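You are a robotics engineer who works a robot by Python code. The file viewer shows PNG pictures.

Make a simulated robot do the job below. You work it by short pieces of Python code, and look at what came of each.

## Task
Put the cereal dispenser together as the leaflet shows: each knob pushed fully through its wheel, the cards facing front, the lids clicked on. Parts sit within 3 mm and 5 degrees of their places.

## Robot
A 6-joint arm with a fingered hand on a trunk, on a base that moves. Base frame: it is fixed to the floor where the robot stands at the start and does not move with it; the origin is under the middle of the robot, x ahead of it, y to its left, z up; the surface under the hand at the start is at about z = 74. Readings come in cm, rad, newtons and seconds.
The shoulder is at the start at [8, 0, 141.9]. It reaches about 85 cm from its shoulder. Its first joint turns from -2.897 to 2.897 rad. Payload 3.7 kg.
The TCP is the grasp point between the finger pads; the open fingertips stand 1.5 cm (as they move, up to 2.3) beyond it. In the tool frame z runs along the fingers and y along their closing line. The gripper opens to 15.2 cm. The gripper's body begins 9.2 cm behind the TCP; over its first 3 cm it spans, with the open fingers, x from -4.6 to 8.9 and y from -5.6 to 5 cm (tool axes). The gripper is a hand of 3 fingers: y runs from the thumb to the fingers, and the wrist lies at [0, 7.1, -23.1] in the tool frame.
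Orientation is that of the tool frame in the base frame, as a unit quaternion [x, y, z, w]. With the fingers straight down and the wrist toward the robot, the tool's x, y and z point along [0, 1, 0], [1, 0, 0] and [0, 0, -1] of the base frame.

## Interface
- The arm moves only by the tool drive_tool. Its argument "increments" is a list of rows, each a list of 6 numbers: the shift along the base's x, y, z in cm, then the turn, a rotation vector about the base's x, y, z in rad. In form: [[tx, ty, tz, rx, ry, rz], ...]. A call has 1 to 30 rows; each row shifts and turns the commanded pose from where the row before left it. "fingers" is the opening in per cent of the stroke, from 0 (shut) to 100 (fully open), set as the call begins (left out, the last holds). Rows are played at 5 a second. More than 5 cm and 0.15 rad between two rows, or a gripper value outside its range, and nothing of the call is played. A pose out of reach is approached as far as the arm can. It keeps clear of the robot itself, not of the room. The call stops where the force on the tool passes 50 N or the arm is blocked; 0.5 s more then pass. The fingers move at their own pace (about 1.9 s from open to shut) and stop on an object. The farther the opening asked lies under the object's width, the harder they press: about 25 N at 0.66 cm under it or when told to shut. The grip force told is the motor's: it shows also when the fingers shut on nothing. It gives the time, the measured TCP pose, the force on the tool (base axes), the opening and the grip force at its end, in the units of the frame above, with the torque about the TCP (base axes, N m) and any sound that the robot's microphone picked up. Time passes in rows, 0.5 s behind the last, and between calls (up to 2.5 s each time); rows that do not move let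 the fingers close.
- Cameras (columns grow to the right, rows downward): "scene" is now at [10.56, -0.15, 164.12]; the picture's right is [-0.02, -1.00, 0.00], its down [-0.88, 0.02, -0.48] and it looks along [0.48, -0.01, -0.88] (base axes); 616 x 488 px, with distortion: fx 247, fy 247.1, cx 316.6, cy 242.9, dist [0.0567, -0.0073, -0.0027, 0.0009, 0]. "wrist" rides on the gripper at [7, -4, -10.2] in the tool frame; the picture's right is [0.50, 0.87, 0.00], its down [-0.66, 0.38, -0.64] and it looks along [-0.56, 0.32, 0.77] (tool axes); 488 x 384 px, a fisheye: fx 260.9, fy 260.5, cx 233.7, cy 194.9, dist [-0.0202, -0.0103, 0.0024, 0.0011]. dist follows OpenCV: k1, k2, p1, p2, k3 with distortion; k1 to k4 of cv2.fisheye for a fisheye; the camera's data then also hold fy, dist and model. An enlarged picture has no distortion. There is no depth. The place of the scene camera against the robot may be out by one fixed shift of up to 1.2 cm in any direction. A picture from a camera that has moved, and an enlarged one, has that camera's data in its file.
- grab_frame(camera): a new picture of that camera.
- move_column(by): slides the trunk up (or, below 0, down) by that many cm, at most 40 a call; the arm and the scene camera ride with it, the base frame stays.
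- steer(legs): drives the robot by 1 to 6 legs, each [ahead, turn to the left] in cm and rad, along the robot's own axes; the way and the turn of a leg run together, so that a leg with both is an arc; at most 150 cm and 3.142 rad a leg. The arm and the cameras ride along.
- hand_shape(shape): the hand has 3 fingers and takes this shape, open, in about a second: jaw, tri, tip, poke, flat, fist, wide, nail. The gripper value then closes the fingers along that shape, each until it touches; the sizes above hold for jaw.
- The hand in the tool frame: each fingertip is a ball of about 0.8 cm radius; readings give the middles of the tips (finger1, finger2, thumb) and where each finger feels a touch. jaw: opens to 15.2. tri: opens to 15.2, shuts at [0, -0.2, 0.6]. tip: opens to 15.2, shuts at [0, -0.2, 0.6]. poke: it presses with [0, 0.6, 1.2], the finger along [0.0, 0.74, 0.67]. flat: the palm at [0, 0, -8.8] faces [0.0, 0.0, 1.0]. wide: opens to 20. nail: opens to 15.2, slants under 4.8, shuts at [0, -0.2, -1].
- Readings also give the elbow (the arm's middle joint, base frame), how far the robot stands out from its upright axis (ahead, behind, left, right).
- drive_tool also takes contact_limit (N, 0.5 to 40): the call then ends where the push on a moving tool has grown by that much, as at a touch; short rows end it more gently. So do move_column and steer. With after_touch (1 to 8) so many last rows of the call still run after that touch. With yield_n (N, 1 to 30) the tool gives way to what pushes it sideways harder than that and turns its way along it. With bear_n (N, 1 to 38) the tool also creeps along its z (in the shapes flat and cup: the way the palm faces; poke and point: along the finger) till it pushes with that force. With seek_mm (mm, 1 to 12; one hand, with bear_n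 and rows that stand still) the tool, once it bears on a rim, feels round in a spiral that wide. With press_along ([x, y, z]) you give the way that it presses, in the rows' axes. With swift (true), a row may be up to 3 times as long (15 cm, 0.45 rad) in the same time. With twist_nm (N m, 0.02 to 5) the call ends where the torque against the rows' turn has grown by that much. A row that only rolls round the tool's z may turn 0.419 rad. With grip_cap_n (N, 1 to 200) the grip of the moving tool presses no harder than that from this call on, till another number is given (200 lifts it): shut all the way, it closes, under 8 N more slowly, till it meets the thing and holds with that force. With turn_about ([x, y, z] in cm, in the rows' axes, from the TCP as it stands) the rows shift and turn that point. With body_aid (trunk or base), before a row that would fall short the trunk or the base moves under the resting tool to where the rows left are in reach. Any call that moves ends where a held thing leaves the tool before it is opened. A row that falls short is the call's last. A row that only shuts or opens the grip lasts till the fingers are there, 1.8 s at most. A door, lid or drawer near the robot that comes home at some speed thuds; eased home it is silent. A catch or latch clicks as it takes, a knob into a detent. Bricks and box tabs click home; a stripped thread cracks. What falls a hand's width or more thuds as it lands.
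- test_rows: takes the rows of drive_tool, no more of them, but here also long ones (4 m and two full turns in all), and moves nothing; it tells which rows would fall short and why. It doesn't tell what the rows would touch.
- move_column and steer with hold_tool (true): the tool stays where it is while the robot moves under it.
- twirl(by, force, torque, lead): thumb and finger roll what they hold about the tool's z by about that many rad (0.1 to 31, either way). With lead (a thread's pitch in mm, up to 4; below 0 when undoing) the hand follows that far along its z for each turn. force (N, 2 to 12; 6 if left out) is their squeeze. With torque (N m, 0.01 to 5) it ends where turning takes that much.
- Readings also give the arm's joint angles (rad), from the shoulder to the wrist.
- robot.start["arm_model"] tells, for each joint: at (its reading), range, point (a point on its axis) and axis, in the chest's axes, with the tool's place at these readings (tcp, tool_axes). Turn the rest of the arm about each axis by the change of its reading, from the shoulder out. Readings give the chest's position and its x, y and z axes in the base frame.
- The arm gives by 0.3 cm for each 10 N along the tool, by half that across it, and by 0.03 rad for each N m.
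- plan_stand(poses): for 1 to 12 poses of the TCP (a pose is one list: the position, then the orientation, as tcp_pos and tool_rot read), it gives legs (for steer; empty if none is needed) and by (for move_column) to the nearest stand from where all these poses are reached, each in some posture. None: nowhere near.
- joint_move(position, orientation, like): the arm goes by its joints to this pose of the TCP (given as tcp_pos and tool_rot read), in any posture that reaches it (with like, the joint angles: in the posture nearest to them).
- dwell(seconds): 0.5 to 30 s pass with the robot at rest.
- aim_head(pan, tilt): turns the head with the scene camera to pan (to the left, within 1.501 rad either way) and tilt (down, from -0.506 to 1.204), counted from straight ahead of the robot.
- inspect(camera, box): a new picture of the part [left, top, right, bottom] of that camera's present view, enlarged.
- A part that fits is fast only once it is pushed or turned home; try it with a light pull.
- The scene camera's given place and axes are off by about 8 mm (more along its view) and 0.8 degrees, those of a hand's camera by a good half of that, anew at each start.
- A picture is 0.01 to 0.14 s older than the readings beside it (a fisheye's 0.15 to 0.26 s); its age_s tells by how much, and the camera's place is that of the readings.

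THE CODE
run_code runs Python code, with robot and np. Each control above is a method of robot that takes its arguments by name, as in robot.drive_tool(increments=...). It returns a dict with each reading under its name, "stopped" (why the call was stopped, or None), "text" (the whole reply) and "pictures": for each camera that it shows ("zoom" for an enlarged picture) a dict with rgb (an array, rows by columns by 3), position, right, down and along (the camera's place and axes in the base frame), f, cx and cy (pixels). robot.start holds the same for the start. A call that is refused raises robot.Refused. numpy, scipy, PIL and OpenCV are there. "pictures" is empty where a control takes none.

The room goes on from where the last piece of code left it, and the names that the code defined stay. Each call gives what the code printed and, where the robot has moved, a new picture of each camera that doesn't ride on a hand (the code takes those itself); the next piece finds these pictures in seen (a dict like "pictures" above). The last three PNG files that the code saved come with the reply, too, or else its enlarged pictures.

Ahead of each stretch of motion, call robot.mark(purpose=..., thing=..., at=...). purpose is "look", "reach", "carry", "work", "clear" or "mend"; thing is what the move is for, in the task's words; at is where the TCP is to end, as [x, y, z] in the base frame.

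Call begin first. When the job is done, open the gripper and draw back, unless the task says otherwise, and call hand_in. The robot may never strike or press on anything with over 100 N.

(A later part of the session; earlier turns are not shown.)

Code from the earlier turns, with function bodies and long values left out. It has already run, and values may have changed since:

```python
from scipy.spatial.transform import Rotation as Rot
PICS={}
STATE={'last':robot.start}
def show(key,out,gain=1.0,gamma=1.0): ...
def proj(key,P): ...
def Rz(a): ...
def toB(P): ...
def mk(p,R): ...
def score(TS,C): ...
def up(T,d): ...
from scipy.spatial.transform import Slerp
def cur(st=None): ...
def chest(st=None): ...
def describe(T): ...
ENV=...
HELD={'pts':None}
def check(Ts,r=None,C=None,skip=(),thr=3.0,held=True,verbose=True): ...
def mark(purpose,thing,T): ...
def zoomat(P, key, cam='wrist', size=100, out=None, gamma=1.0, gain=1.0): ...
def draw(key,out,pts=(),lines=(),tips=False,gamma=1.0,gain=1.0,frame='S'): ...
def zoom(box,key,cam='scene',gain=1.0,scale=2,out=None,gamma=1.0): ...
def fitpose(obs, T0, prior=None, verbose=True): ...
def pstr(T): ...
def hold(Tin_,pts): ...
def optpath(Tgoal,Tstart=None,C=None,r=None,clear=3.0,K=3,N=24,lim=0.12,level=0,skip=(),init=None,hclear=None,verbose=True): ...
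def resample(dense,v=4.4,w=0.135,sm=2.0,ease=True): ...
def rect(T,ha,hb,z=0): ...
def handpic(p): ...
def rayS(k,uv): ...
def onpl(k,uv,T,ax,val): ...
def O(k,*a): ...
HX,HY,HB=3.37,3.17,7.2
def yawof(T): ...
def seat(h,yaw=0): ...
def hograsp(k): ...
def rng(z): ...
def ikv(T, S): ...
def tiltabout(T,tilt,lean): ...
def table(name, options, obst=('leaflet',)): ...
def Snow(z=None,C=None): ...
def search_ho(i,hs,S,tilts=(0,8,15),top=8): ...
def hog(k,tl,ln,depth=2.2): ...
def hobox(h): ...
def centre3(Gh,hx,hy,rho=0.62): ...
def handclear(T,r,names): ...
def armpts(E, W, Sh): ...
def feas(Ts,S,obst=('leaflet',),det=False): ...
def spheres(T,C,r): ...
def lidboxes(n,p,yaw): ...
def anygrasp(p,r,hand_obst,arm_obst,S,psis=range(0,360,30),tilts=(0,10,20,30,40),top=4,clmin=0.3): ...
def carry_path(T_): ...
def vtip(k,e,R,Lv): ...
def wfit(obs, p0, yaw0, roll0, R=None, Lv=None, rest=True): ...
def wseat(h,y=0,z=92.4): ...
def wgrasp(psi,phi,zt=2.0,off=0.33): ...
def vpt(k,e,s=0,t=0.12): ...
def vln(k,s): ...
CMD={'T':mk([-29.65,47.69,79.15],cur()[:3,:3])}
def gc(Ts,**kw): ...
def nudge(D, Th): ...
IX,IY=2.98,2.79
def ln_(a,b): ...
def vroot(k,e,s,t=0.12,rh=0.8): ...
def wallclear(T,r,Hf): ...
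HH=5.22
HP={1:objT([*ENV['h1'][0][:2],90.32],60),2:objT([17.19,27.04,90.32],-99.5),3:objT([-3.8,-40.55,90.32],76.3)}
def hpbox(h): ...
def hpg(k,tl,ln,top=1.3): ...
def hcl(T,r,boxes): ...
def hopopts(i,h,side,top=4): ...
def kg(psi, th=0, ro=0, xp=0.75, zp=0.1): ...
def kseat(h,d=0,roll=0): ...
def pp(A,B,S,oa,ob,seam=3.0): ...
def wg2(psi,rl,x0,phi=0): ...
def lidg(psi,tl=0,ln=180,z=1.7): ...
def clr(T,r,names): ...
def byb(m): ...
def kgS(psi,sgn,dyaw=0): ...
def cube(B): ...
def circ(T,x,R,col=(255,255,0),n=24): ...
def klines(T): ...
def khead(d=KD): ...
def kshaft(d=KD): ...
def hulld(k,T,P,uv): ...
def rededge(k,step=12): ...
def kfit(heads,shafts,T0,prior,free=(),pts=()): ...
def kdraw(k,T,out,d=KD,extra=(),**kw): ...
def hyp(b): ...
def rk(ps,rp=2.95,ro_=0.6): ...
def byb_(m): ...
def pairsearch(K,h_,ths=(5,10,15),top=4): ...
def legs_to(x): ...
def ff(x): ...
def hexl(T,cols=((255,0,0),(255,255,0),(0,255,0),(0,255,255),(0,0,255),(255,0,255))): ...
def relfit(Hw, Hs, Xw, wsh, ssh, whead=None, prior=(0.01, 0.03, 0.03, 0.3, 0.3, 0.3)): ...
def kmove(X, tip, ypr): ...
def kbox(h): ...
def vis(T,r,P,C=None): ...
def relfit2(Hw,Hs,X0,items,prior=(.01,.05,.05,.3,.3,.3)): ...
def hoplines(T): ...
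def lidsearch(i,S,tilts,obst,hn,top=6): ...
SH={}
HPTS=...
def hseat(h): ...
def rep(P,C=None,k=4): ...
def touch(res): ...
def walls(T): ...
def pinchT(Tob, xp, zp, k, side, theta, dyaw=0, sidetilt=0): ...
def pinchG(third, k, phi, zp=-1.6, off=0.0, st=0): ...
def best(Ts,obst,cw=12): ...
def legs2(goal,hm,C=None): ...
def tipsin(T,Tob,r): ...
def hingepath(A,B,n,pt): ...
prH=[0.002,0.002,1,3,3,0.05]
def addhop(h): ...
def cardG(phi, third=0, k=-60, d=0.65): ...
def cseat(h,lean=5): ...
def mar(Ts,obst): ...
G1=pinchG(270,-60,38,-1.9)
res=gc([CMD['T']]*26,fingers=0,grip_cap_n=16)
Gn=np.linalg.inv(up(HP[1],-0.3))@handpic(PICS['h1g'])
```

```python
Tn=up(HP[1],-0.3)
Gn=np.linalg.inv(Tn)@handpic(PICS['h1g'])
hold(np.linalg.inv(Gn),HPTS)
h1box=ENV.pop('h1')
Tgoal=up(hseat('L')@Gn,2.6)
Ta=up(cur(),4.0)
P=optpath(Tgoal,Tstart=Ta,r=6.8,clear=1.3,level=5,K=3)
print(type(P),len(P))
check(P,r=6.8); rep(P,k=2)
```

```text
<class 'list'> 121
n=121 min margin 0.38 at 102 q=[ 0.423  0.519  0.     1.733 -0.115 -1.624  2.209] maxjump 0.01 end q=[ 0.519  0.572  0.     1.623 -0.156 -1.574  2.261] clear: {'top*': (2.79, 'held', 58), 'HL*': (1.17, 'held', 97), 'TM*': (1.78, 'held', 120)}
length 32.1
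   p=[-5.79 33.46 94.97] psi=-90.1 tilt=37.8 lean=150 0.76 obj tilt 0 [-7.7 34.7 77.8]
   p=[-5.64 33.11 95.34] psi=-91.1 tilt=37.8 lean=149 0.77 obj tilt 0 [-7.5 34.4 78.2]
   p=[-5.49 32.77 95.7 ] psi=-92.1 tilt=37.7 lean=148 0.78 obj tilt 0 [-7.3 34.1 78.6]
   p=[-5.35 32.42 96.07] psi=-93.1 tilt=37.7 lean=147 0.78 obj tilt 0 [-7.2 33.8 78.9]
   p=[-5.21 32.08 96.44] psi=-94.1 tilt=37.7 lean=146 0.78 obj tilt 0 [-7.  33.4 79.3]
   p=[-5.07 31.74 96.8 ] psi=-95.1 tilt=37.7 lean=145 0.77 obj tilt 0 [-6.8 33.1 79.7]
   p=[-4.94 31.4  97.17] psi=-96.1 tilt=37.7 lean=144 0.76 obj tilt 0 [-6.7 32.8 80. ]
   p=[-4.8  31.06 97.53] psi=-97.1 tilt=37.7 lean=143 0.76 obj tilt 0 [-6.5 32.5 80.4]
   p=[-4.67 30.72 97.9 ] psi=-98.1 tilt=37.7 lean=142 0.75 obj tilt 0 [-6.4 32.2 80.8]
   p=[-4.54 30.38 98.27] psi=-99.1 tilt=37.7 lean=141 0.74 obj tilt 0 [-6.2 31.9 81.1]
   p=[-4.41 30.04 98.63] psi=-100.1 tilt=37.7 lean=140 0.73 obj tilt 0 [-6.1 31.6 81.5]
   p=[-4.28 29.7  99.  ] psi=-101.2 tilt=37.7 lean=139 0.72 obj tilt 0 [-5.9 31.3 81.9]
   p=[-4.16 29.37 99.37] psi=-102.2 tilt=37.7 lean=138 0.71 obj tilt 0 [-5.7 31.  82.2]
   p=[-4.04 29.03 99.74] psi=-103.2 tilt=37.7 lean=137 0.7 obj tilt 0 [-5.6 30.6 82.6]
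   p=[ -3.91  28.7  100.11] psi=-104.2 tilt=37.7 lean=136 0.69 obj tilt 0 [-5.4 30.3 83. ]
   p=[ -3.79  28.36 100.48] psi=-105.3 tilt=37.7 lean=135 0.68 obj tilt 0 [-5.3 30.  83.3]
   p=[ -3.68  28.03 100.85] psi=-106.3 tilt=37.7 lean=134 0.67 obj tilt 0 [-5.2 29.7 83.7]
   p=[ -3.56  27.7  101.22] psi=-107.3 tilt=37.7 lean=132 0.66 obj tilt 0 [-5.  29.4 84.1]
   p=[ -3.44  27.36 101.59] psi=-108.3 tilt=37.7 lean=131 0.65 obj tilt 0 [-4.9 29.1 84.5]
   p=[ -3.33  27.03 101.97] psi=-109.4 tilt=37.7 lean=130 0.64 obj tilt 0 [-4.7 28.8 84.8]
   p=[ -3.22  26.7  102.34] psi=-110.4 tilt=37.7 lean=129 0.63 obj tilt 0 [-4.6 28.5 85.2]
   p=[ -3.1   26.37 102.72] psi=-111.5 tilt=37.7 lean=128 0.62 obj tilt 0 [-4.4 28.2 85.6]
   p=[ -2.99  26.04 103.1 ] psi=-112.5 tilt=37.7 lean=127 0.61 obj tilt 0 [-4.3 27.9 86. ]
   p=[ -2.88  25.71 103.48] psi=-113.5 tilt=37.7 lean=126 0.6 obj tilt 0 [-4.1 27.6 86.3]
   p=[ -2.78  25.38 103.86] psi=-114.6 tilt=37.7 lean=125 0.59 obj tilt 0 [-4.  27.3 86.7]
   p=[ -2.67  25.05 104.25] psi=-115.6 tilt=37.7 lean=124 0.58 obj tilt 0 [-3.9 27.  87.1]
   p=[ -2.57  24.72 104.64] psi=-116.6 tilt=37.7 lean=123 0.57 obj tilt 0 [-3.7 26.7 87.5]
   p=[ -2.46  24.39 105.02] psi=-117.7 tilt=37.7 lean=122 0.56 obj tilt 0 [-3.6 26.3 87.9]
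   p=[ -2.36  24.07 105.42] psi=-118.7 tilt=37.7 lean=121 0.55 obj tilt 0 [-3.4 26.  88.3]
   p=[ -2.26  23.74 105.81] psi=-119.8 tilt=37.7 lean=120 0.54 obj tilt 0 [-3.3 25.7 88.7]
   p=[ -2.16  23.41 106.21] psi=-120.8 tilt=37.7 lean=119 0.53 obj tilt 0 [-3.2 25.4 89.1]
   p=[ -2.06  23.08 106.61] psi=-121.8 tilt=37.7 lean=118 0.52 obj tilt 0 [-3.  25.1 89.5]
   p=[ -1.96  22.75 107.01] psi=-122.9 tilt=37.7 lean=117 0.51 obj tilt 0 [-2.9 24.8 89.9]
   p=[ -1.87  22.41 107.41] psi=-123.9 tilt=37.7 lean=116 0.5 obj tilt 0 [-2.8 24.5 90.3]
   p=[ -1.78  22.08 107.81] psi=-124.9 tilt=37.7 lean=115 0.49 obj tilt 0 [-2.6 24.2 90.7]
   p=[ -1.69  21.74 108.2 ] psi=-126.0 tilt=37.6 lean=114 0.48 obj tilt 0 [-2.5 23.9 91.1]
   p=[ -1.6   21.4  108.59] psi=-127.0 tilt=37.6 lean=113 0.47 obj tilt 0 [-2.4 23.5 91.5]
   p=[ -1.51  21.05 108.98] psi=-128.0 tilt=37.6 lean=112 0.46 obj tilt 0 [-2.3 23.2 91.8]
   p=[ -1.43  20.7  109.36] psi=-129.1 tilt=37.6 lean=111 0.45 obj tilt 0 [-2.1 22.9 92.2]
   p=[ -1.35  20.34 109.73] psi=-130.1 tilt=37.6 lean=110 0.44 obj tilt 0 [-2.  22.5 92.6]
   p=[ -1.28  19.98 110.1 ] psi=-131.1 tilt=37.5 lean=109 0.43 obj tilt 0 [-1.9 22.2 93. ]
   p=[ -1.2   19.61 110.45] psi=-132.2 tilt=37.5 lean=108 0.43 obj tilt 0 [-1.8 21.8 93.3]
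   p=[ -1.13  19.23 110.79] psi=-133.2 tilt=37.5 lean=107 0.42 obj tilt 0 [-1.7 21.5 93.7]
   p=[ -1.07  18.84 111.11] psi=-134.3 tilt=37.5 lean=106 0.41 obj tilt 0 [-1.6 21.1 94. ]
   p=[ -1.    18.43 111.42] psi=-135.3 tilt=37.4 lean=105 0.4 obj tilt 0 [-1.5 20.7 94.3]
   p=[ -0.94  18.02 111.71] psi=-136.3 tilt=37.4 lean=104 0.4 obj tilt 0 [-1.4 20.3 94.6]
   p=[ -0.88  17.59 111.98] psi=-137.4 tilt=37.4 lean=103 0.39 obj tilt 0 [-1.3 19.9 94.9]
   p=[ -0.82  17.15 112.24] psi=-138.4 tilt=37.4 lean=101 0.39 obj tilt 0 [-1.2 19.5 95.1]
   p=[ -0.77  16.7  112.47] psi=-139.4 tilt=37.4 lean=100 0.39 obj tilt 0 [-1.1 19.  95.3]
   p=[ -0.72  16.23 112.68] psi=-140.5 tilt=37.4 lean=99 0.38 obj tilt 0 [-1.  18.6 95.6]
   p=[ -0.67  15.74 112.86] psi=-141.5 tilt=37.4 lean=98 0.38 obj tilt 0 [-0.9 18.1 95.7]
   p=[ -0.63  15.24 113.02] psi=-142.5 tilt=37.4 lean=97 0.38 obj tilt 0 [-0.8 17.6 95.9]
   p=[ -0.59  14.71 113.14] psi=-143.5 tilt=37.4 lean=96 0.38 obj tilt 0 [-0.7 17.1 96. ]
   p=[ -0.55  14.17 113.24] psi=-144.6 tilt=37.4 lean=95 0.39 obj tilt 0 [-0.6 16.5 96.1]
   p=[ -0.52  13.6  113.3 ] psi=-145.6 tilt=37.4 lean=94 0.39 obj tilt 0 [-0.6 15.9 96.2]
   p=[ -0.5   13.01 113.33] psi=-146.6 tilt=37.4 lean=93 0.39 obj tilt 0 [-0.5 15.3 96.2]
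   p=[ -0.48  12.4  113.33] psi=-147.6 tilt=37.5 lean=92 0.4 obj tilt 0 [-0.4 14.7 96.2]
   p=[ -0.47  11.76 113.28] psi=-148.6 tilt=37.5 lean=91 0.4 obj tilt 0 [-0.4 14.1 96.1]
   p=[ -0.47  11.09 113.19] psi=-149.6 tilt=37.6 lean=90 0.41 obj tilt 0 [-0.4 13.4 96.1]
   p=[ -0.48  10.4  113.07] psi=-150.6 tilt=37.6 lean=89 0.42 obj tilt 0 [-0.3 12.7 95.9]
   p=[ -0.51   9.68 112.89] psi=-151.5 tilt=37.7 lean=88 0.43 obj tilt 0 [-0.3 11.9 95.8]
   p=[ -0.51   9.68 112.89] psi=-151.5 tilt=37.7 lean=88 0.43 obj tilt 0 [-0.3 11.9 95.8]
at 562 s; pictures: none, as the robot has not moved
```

```python
mark('carry','hopper (left)',Tgoal)
dense=[up(CMD['T'],d) for d in np.linspace(0,3.8,12)]+P[1:40]
Ts=resample(dense,v=2.0,w=0.07,sm=1.5)
print(len(Ts))
res=gc(Ts,hold=2)
print(touch(res))
zoom([0,0,488,384],'h1h',cam='wrist')
Th=handpic(PICS['h1h'])@HELD['T']
draw('h1h','a.png',lines=hoplines(Th),tips=True)
zoomat(Th[:3,3]-[0,0,7],'h1hs',cam='scene',size=150)
draw('h1hs','b.png',lines=hoplines(Th))
```

```text
9
t=564.6 p=[ -3.19  26.7  102.14] psi=-110.1 tilt=37.9 lean=130 F=[-0.7  0.4 -1.6] M=[-0.05 -0.05  0.03] w=8.02 g=17.0 stop=None
   q [0.258, 0.209, 0.0, 1.782, 0.117, -1.363, 1.862] base [-58.   24.  147.6] 22.2 tips [[-1.15, -0.58, -0.52], [-6.04, 3.52, 0.6], [0.03, -6.38, 0.63]] ['mean force: [-0.14, 0.01, -2.75]', 'touch: [-, [-5.87, 3.09, 0.62], [-0.32, -5.94, 0.63]]', "joints allow a turn about the tool's z of: [0.873, -1.047]", 'stops so far: 3']
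   meas-cmd [ 0.08 -0.17 -0.02] [-0.19 -0.08 -0.27]
 [-, [-5.87, 3.09, 0.62], [-0.32, -5.94, 0.63]]
at 565 s; pictures: scene, a.png, b.png
```

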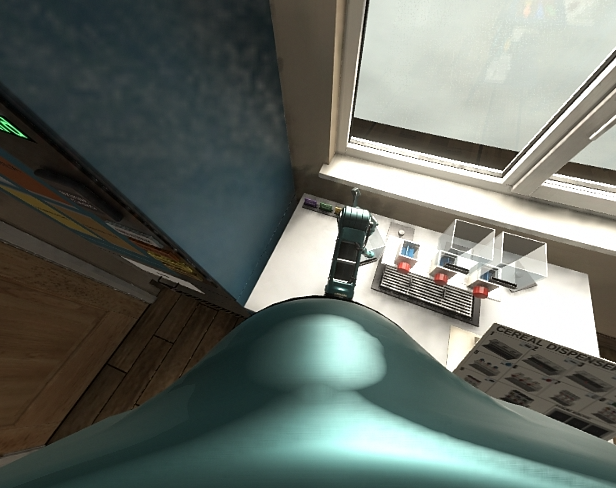

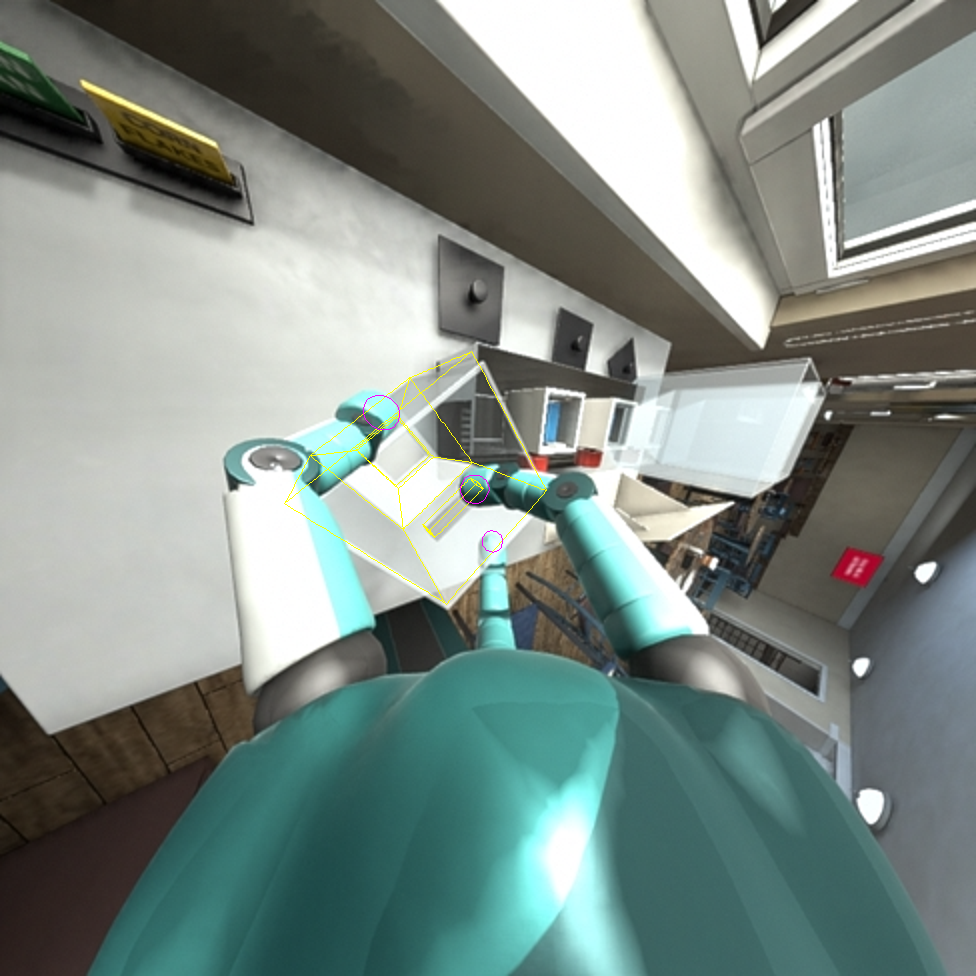

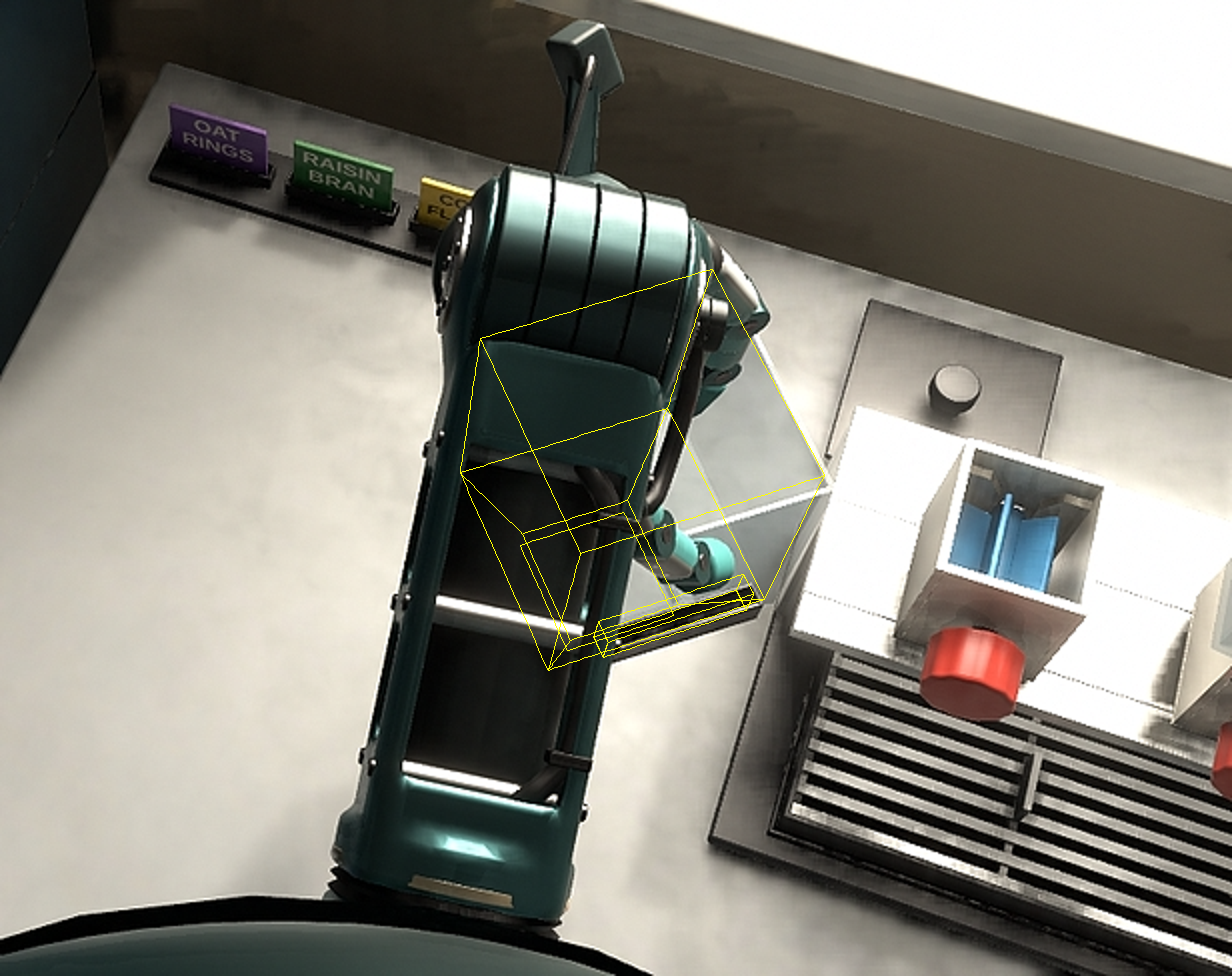

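```python
zoom([160,160,290,315],'h1i',cam='wrist',gamma=1.0)
draw('h1i','a.png',lines=hoplines(Th),gamma=1.6)
show('h1i','b.png',gamma=1.8)
print(PICS['h1i']['rgb'].shape,PICS['h1i']['scale'])
```

```text
(488, 488, 3) 2
at 565 s; pictures: a.png, b.png
```

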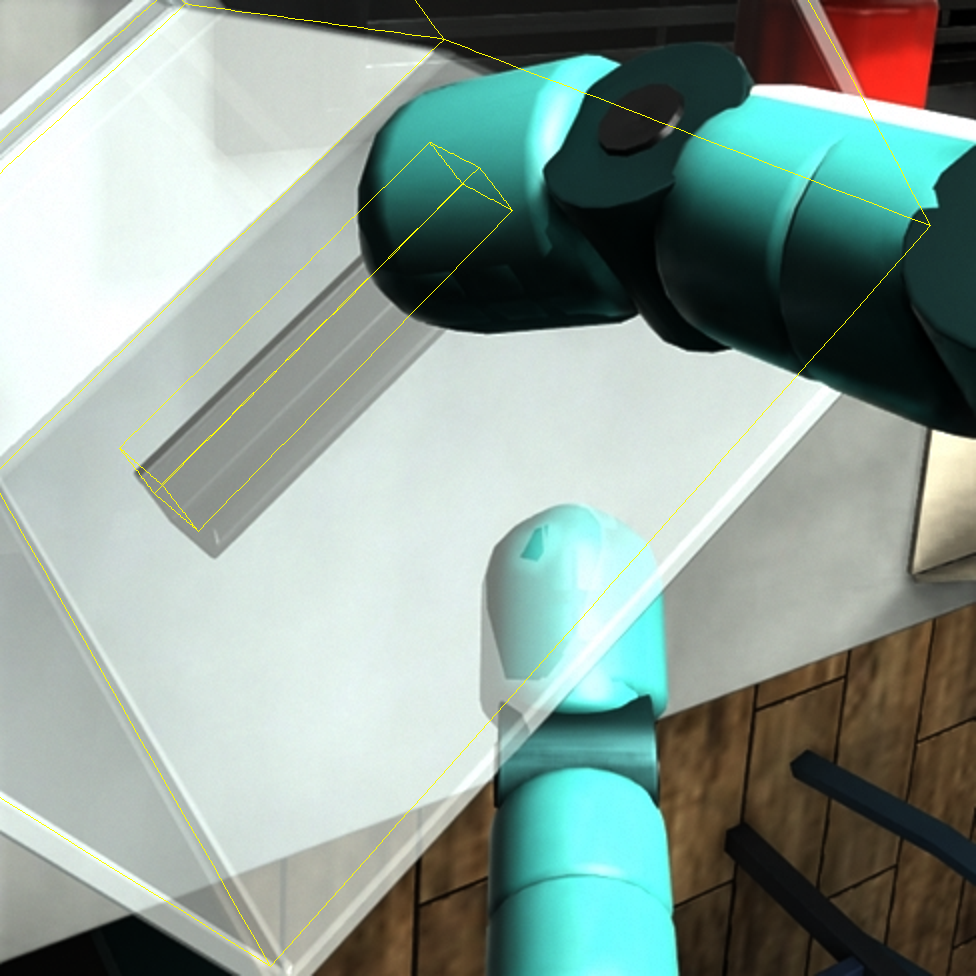

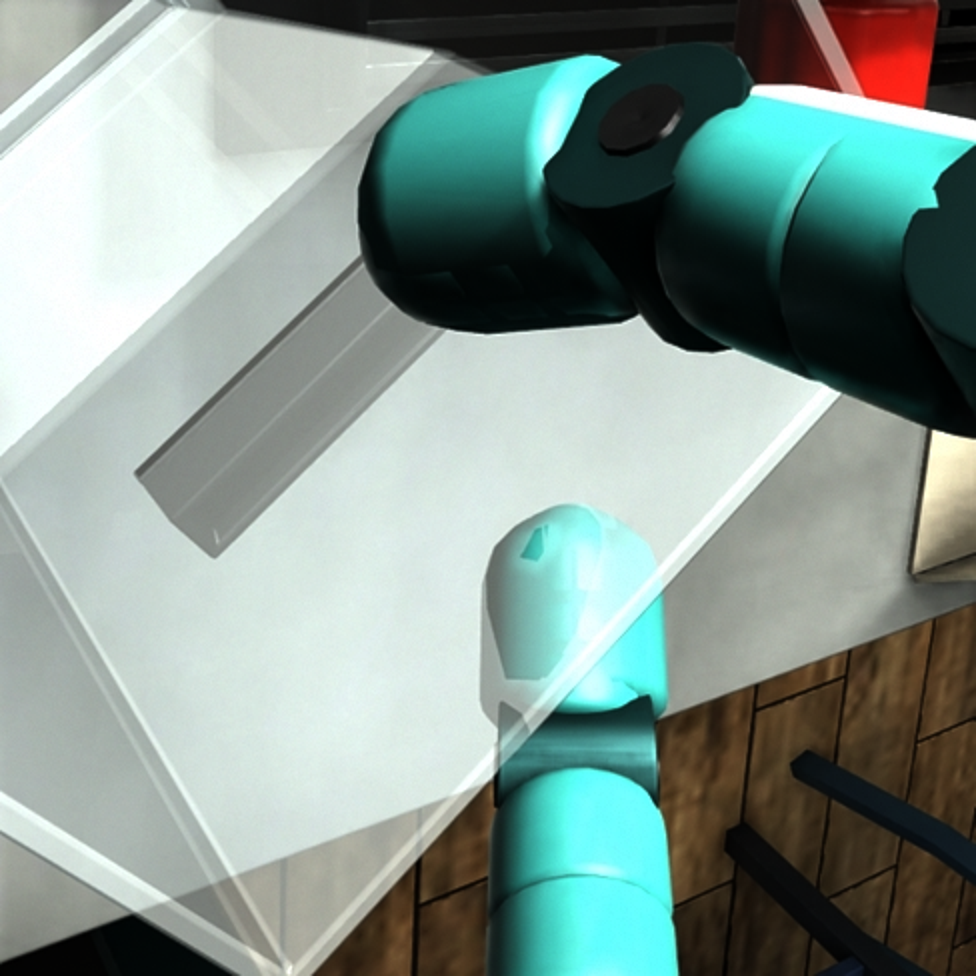

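```python
zoomat((Th@[0,0,-3,1])[:3],'h1j',cam='wrist',size=300)
draw('h1j','a.png',lines=hoplines(Th),gamma=1.3)
show('h1j','b.png',gamma=1.5)
for c in [(1,1),(1,-1),(-1,-1),(-1,1)]:
    print(c,[proj('h1j',toB((Th@[c[0]*x,c[1]*y,z,1])[:3])).round(0) for x,y,z in [(HH,HH,0),(HH,HH,-11.5),(2.9,2.7,-15.04),(2.9,2.7,-16.24)]])
```

```text
(1, 1) [array([248., 558.]), array([307., 447.]), array([413., 434.]), array([411., 431.])]
(1, -1) [array([679., 207.]), array([536., 267.]), array([509., 356.]), array([503., 355.])]
(-1, -1) [array([851., 528.]), array([680., 462.]), array([589., 450.]), array([582., 446.])]
(-1, 1) [array([619., 788.]), array([521., 616.]), array([509., 523.]), array([504., 516.])]
at 565 s; pictures: a.png, b.png
```

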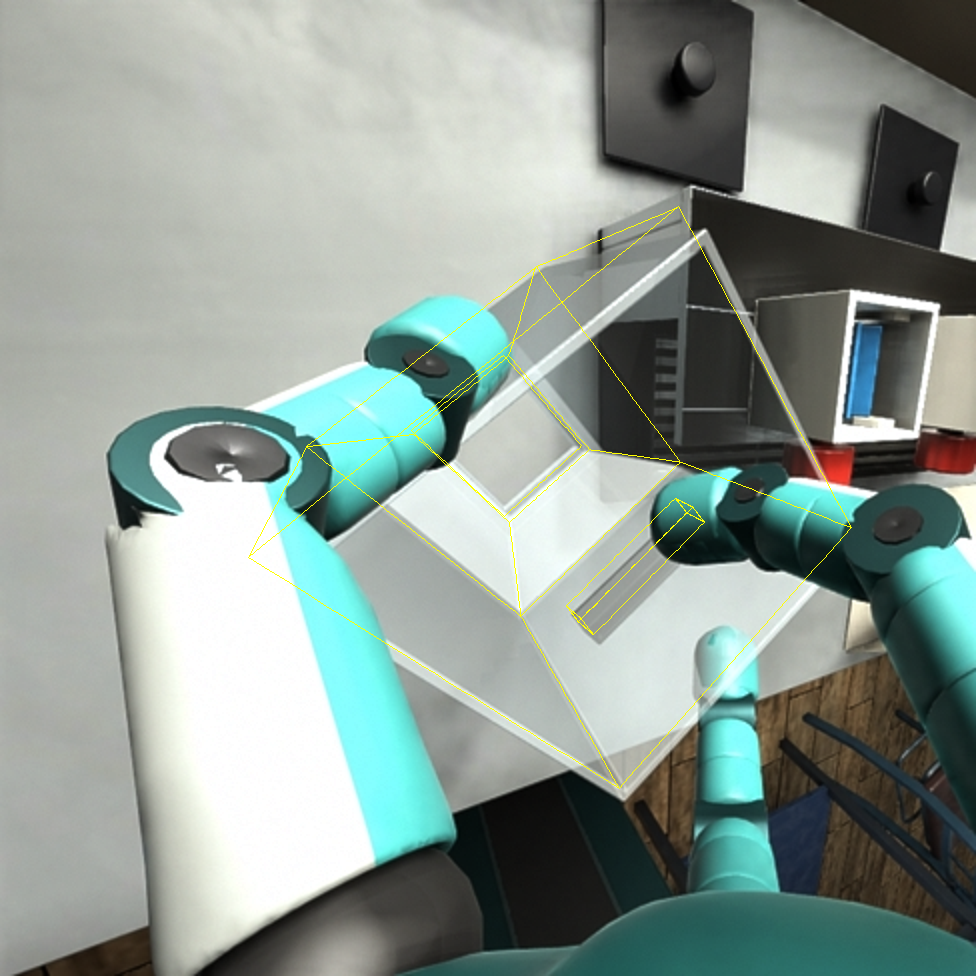

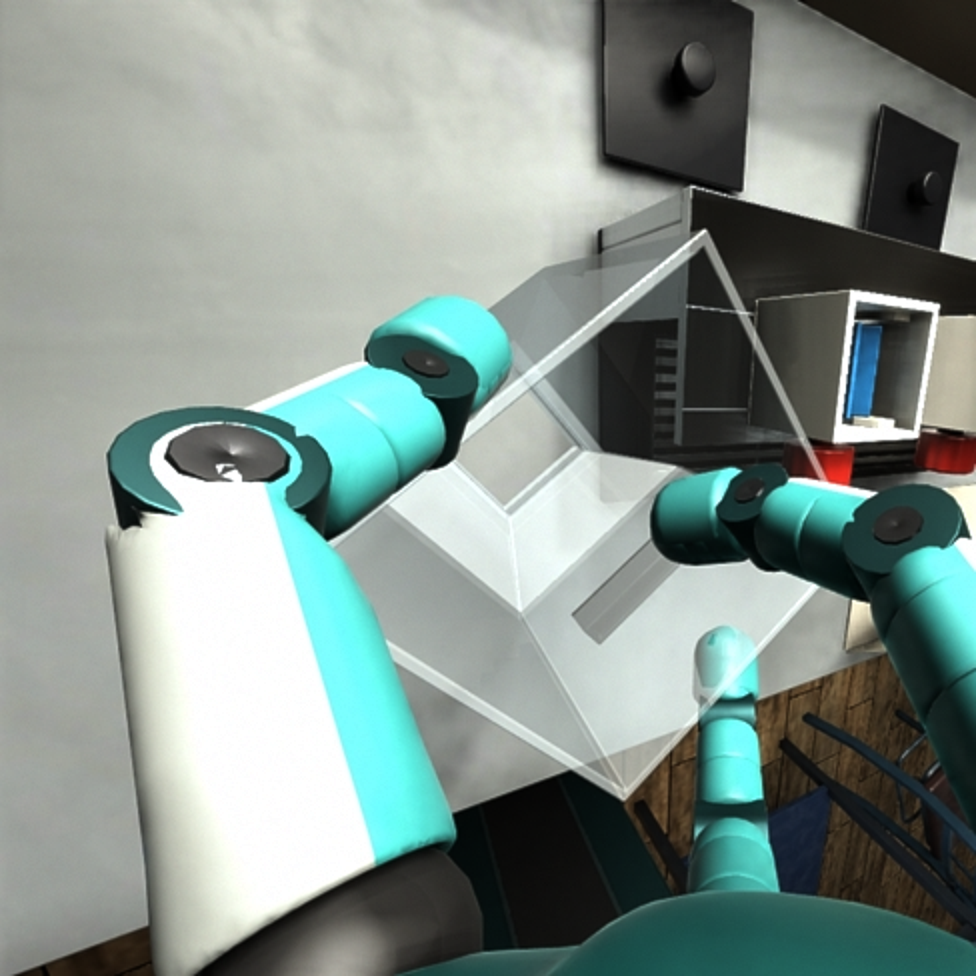

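```python
H=HH
obs=O('h1j',((705,229),[H,-H,0]),((626,801),[-H,H,0]),((540,268),[H,-H,-11.5]),((521,617),[-H,H,-11.5]),
 ((395,663),ln_([H,H,0],[-H,H,0])),((820,590),ln_([-H,H,0],[-H,-H,0])),((828,478),ln_([H,-H,0],[-H,-H,0])),((385,501),ln_([H,H,0],[H,-H,0])),((590,324),ln_([H,H,0],[H,-H,0])),
 ((511,521),[-2.9,2.7,-15.04]),((589,451),[-2.9,-2.7,-15.04]))
Tf=fitpose(obs,Th,prH)
print(pstr(Th))
draw('h1j','a.png',lines=hoplines(Tf),gamma=1.3)
draw('h1hs','b.png',lines=hoplines(Tf))
print(tipsin(handpic(PICS['h1j']),Tf,6.7))
Thd=handpic(PICS['h1j'])
print([(np.linalg.inv(Tf)@Thd@[*t,1])[:3].round(2) for t in STATE['last']['fingertips']])
```

```text
fit p=[ -5.09  28.31 101.39] yaw=39.45 pitch=-0.48 roll=-0.20 res [7.7, 3.6, 10.1, 7.8, 5.9, 3.0, 2.1, 8.5, 2.8, 8.3, 7.4] sd deg [0.1  0.1  0.21] cm [0.02 0.02 0.03]
p=[ -4.64  28.61 101.2 ] yaw=39.77 pitch=0.19 roll=-0.08
[array([ 0.52, -7.97,  4.36]), array([-5.41, -0.05, -1.7 ]), array([ 6.19,  0.03, -1.85])]
[array([ 0.35, -0.96,  0.37]), array([-5.68,  0.05, -1.77]), array([ 5.93, -0.14, -1.76])]
at 565 s; pictures: a.png, b.png
```

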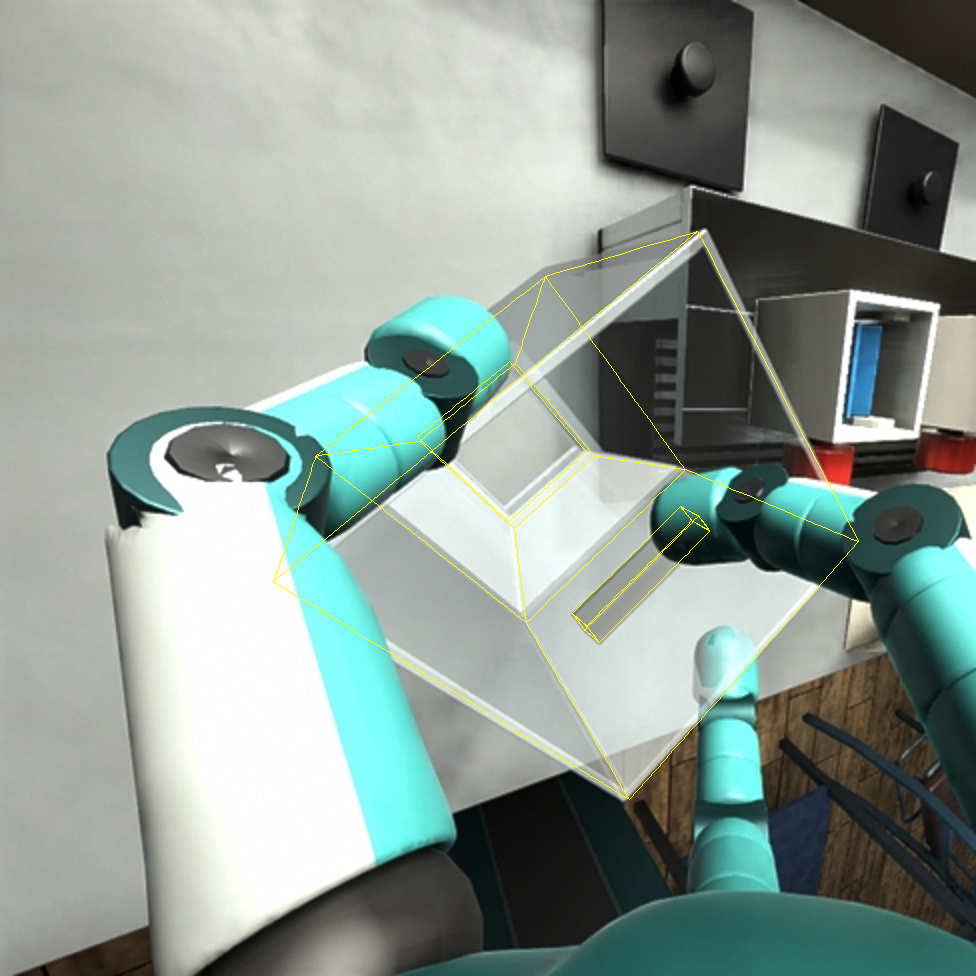

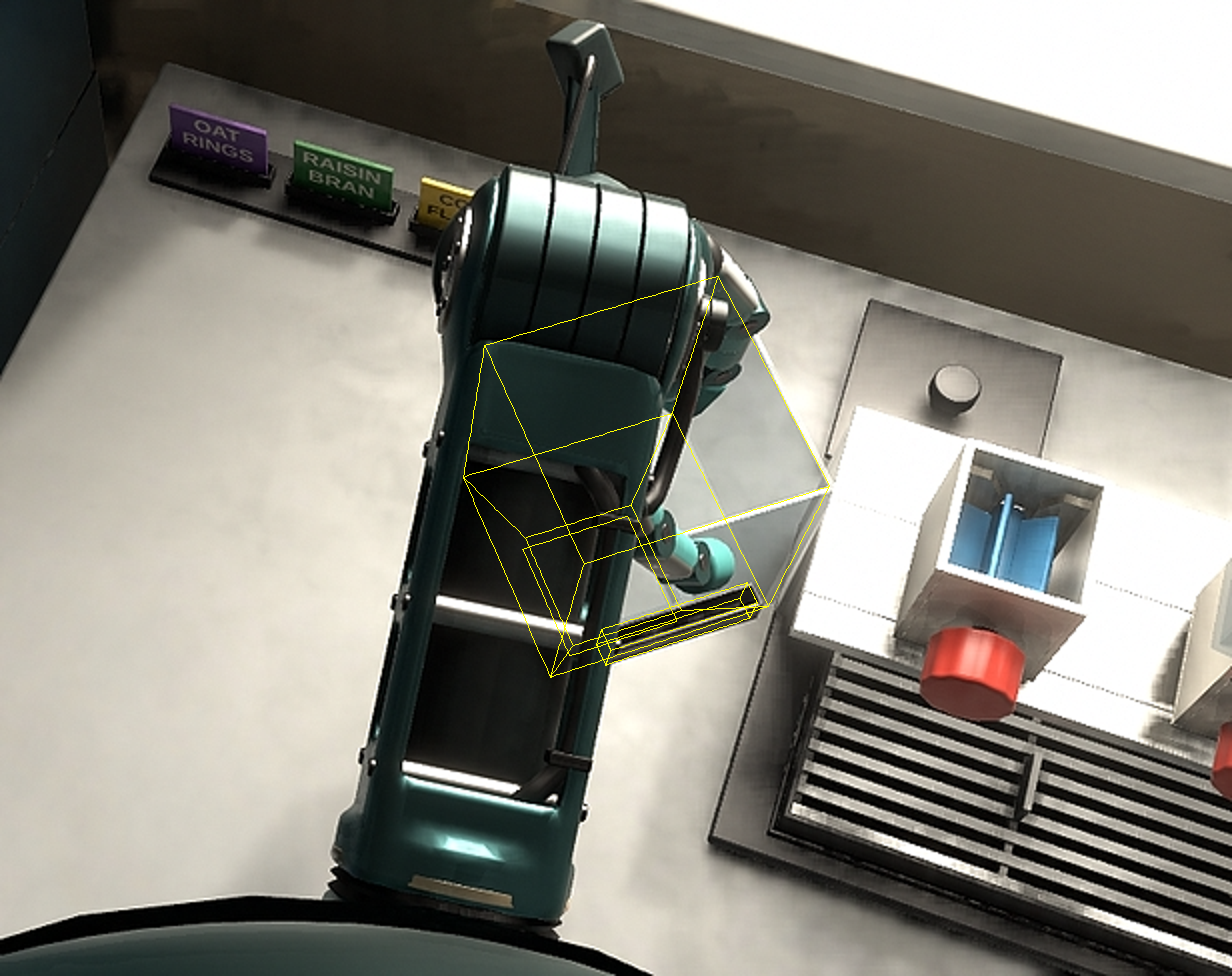

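```python
print(prH)
Tf=fitpose(obs,Th,[.1,.1,.1,2,2,2])
draw('h1j','a.png',lines=hoplines(Tf),gamma=1.3)
print([(np.linalg.inv(Tf)@Thd@[*t,1])[:3].round(2) for t in STATE['last']['fingertips']])
```

```text
[0.002, 0.002, 1, 3, 3, 0.05]
fit p=[ -5.13  28.33 101.57] yaw=39.63 pitch=-2.28 roll=-0.50 res [1.4, 3.2, 2.1, 1.3, 1.4, 2.2, 0.7, 3.0, 1.7, 2.3, 2.2] sd deg [0.22 0.2  0.21] cm [0.02 0.03 0.04]
[array([ 0.37, -1.  ,  0.18]), array([-5.72,  0.04, -1.77]), array([ 5.89, -0.19, -2.12])]
at 565 s; pictures: a.png
```

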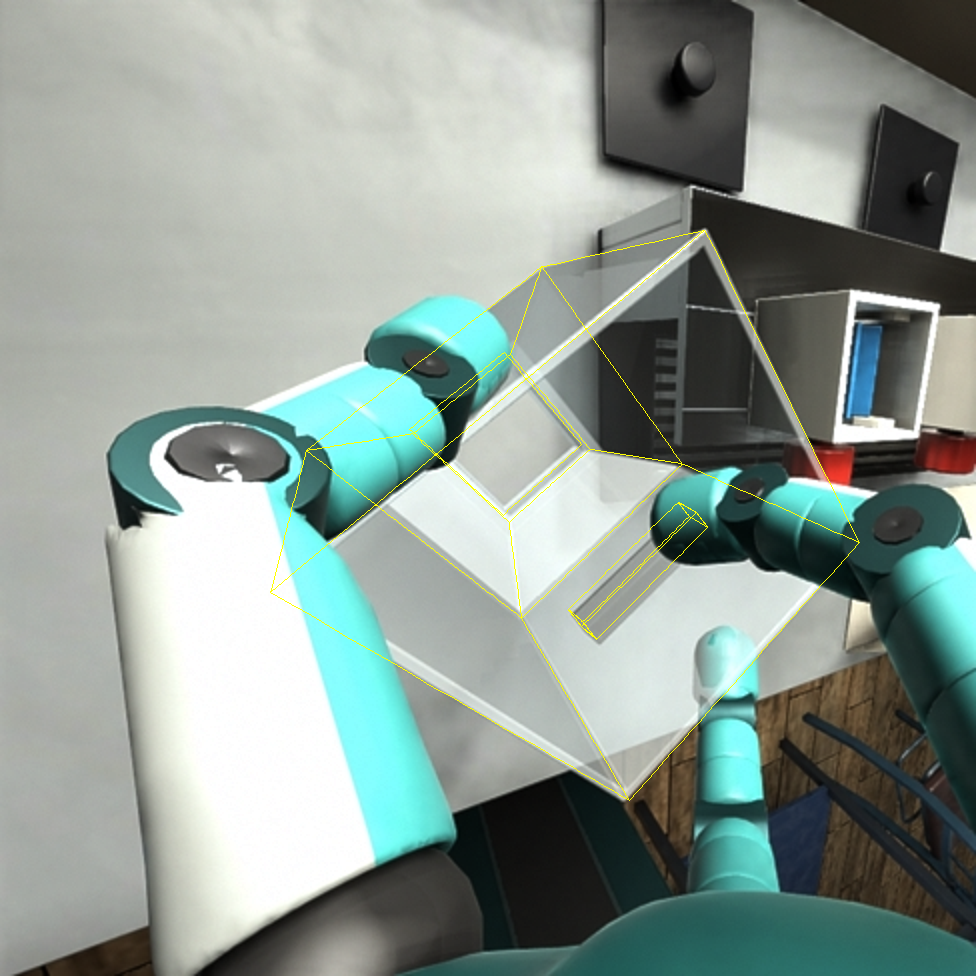

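```python
Gn=np.linalg.inv(Tf)@Thd
hold(np.linalg.inv(Gn),HPTS)
SL=mk([-0.36,11.95,SH['L'][2,3]],Rz(np.radians(-1.1)))
Tgoal=up(up(SL,15.04)@Gn,2.5)
P=optpath(Tgoal,Tstart=CMD['T'],r=6.8,clear=1.4,level=5,K=3)
check(P,r=6.8); rep(P,k=12)
Ts=resample(P,v=2.4,w=0.08,sm=1.0); print(len(Ts)); check(Ts,r=6.8)
```

```text
n=121 min margin 0.26 at 91 q=[ 0.503  0.41   0.     1.944  0.077 -1.752  1.955] maxjump 0.03 end q=[ 0.522  0.606  0.     1.551 -0.146 -1.577  2.249] clear: {'top*': (1.72, 'held', 25), 'HL*': (1.31, 'held', 120), 'KL*': (2.83, 'held', 70), 'TM*': (1.85, 'held', 120)}
length 23.2
   p=[ -3.27  26.87 102.16] psi=-109.9 tilt=37.7 lean=130 0.64 obj tilt 2 [-4.5 28.7 85.4]
   p=[ -3.13  24.91 103.51] psi=-110.1 tilt=37.7 lean=127 0.56 obj tilt 1 [-4.7 26.5 86.7]
   p=[ -2.98  23.29 104.9 ] psi=-111.2 tilt=37.5 lean=125 0.5 obj tilt 0 [-4.7 24.9 88.2]
   p=[ -2.87  21.86 106.36] psi=-113.1 tilt=37.2 lean=122 0.44 obj tilt 0 [-4.7 23.5 89.6]
   p=[ -2.87  20.48 107.9 ] psi=-115.4 tilt=37.1 lean=120 0.39 obj tilt 0 [-4.6 22.2 91.2]
   p=[ -3.07  19.03 109.51] psi=-118.0 tilt=37.0 lean=118 0.35 obj tilt 0 [-4.7 20.9 92.8]
   p=[ -3.52  17.4  111.12] psi=-120.7 tilt=37.0 lean=116 0.3 obj tilt 0 [-5.  19.4 94.4]
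   p=[ -3.86  15.61 112.44] psi=-124.4 tilt=37.1 lean=113 0.26 obj tilt 1 [-5.1 17.7 95.7]
   p=[ -3.63  13.66 113.17] psi=-130.1 tilt=36.8 lean=107 0.26 obj tilt 1 [-4.7 15.9 96.4]
   p=[ -2.4   11.6  113.16] psi=-138.6 tilt=36.6 lean=98 0.31 obj tilt 1 [-3.2 14.1 96.4]
   p=[  0.06   9.6  112.39] psi=-150.0 tilt=37.4 lean=86 0.43 obj tilt 0 [-0.4 11.9 95.7]
   p=[  0.06   9.6  112.39] psi=-150.0 tilt=37.4 lean=86 0.43 obj tilt 0 [-0.4 11.9 95.7]
14
n=14 min margin 0.26 at 7 q=[ 0.506  0.416  0.     1.935  0.07  -1.75   1.965] maxjump 0.09 end q=[ 0.522  0.606  0.     1.551 -0.146 -1.577  2.249] clear: {'top*': (2.07, 'held', 1), 'HL*': (1.31, 'held', 13), 'KL*': (2.82, 'held', 5), 'TM*': (1.85, 'held', 13)}
at 565 s; pictures: none, as the robot has not moved
```

```python
from scipy.interpolate import CubicSpline, PchipInterpolator
def objpath(T0,T1,vias,n=60):
    # object-frame path through via points, rotation slerped; returns hand poses
    O0=T0@HELD['T']; O1=T1@HELD['T']
    Pp=np.array([O0[:3,3]]+list(vias)+[O1[:3,3]]); s=np.r_[0,np.cumsum(np.linalg.norm(np.diff(Pp,axis=0),axis=1))]; s/=s[-1]
    f=CubicSpline(s,Pp,bc_type='natural'); sl=Slerp([0,1],Rot.from_matrix([O0[:3,:3],O1[:3,:3]])); Gi=np.linalg.inv(HELD['T'])
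    return [mk(f(u),sl(min(1,u/0.93)).as_matrix())@Gi for u in np.linspace(0,1,n)]
P=objpath(CMD['T'],Tgoal,[[-2.6,23.2,108.0],[-1.1,18.0,111.9]])
m,j,o=check(P,r=6.8); rep(P,k=8)
Ts=resample(P,v=2.4,w=0.08,sm=1.0); m,j,o=check(Ts,r=6.8)
ok=m>0.2 and j<0.3 and min(v[0] for v in o.values())>1.15
print(ok)
if ok:
    res=gc(Ts,hold=2)
    zoomat(up(SL,6)[:3,3],'hLs',cam='scene',size=110)
    zoomat(SL[:3,3],'hLw',cam='wrist',size=130)
    Th=handpic(PICS['hLw'])@HELD['T']; print(pstr(Th))
    hl=[(a,b,(255,0,0)) for a,b in [l[:2] for l in rect(SL,HX,HY)+rect(SL,IX,IY)]]
    draw('hLs','a.png',lines=hoplines(Th)+hl); draw('hLw','b.png',lines=hoplines(Th)+hl,gamma=1.3); show('hLw','c.png',gamma=1.3)
```

```text
n=60 min margin 0.38 at 43 q=[ 0.416  0.539  0.     1.683 -0.117 -1.628  2.204] maxjump 0.01 end q=[ 0.522  0.606  0.     1.551 -0.146 -1.577  2.249] clear: {'HL*': (1.13, 'held', 40), 'TM*': (1.85, 'held', 59)}
length 21.8
   p=[ -3.27  26.87 102.16] psi=-109.9 tilt=37.7 lean=130 0.64 obj tilt 2 [-4.5 28.7 85.4]
   p=[ -2.56  25.04 104.31] psi=-115.8 tilt=37.6 lean=123 0.57 obj tilt 2 [-3.7 27.  87.6]
   p=[ -1.89  23.16 106.46] psi=-121.6 tilt=37.5 lean=117 0.52 obj tilt 2 [-2.9 25.2 89.7]
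   p=[ -1.28  21.15 108.61] psi=-127.5 tilt=37.4 lean=111 0.46 obj tilt 1 [-2.2 23.3 91.9]
   p=[ -0.77  18.94 110.66] psi=-133.3 tilt=37.3 lean=104 0.41 obj tilt 1 [-1.6 21.2 93.9]
   p=[ -0.38  16.48 112.19] psi=-139.2 tilt=37.3 lean=98 0.38 obj tilt 1 [-1.1 18.8 95.4]
   p=[ -0.17  13.71 112.75] psi=-145.0 tilt=37.3 lean=91 0.39 obj tilt 0 [-0.7 16.  96. ]
   p=[ -0.05  10.73 112.55] psi=-150.0 tilt=37.4 lean=86 0.42 obj tilt 0 [-0.5 13.1 95.8]
   p=[  0.06   9.6  112.39] psi=-150.0 tilt=37.4 lean=86 0.43 obj tilt 0 [-0.4 11.9 95.7]
n=12 min margin 0.38 at 7 q=[ 0.412  0.533  0.     1.689 -0.114 -1.627  2.199] maxjump 0.06 end q=[ 0.522  0.606  0.     1.551 -0.146 -1.577  2.249] clear: {'HL*': (1.3, 'held', 7), 'TM*': (1.85, 'held', 11)}
True
t=568.0 p=[  0.18   9.58 112.41] psi=-149.8 tilt=37.4 lean=86 F=[-0.1  0.5 -2.2] M=[-0.04 -0.02 -0.02] w=8.02 g=16.0 stop=None
   q [0.52, 0.609, 0.0, 1.538, -0.147, -1.569, 2.25] base [-58.   24.  147.6] 22.2 tips [[-1.15, -0.58, -0.52], [-6.04, 3.52, 0.6], [0.03, -6.38, 0.63]] ['mean force: [0.19, -0.02, -2.36]', 'touch: [-, [-5.87, 3.14, 0.63], [-0.33, -5.89, 0.45]]', "joints allow a turn about the tool's z of: [0.698, -0.873]", 'stops so far: 3']
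   meas-cmd [ 0.12 -0.02  0.02] [0.02 0.09 0.17]
p=[ -0.32  11.84 111.81] yaw=-1.11 pitch=0.16 roll=0.07
at 568 s; pictures: scene, a.png, b.png, c.png
```

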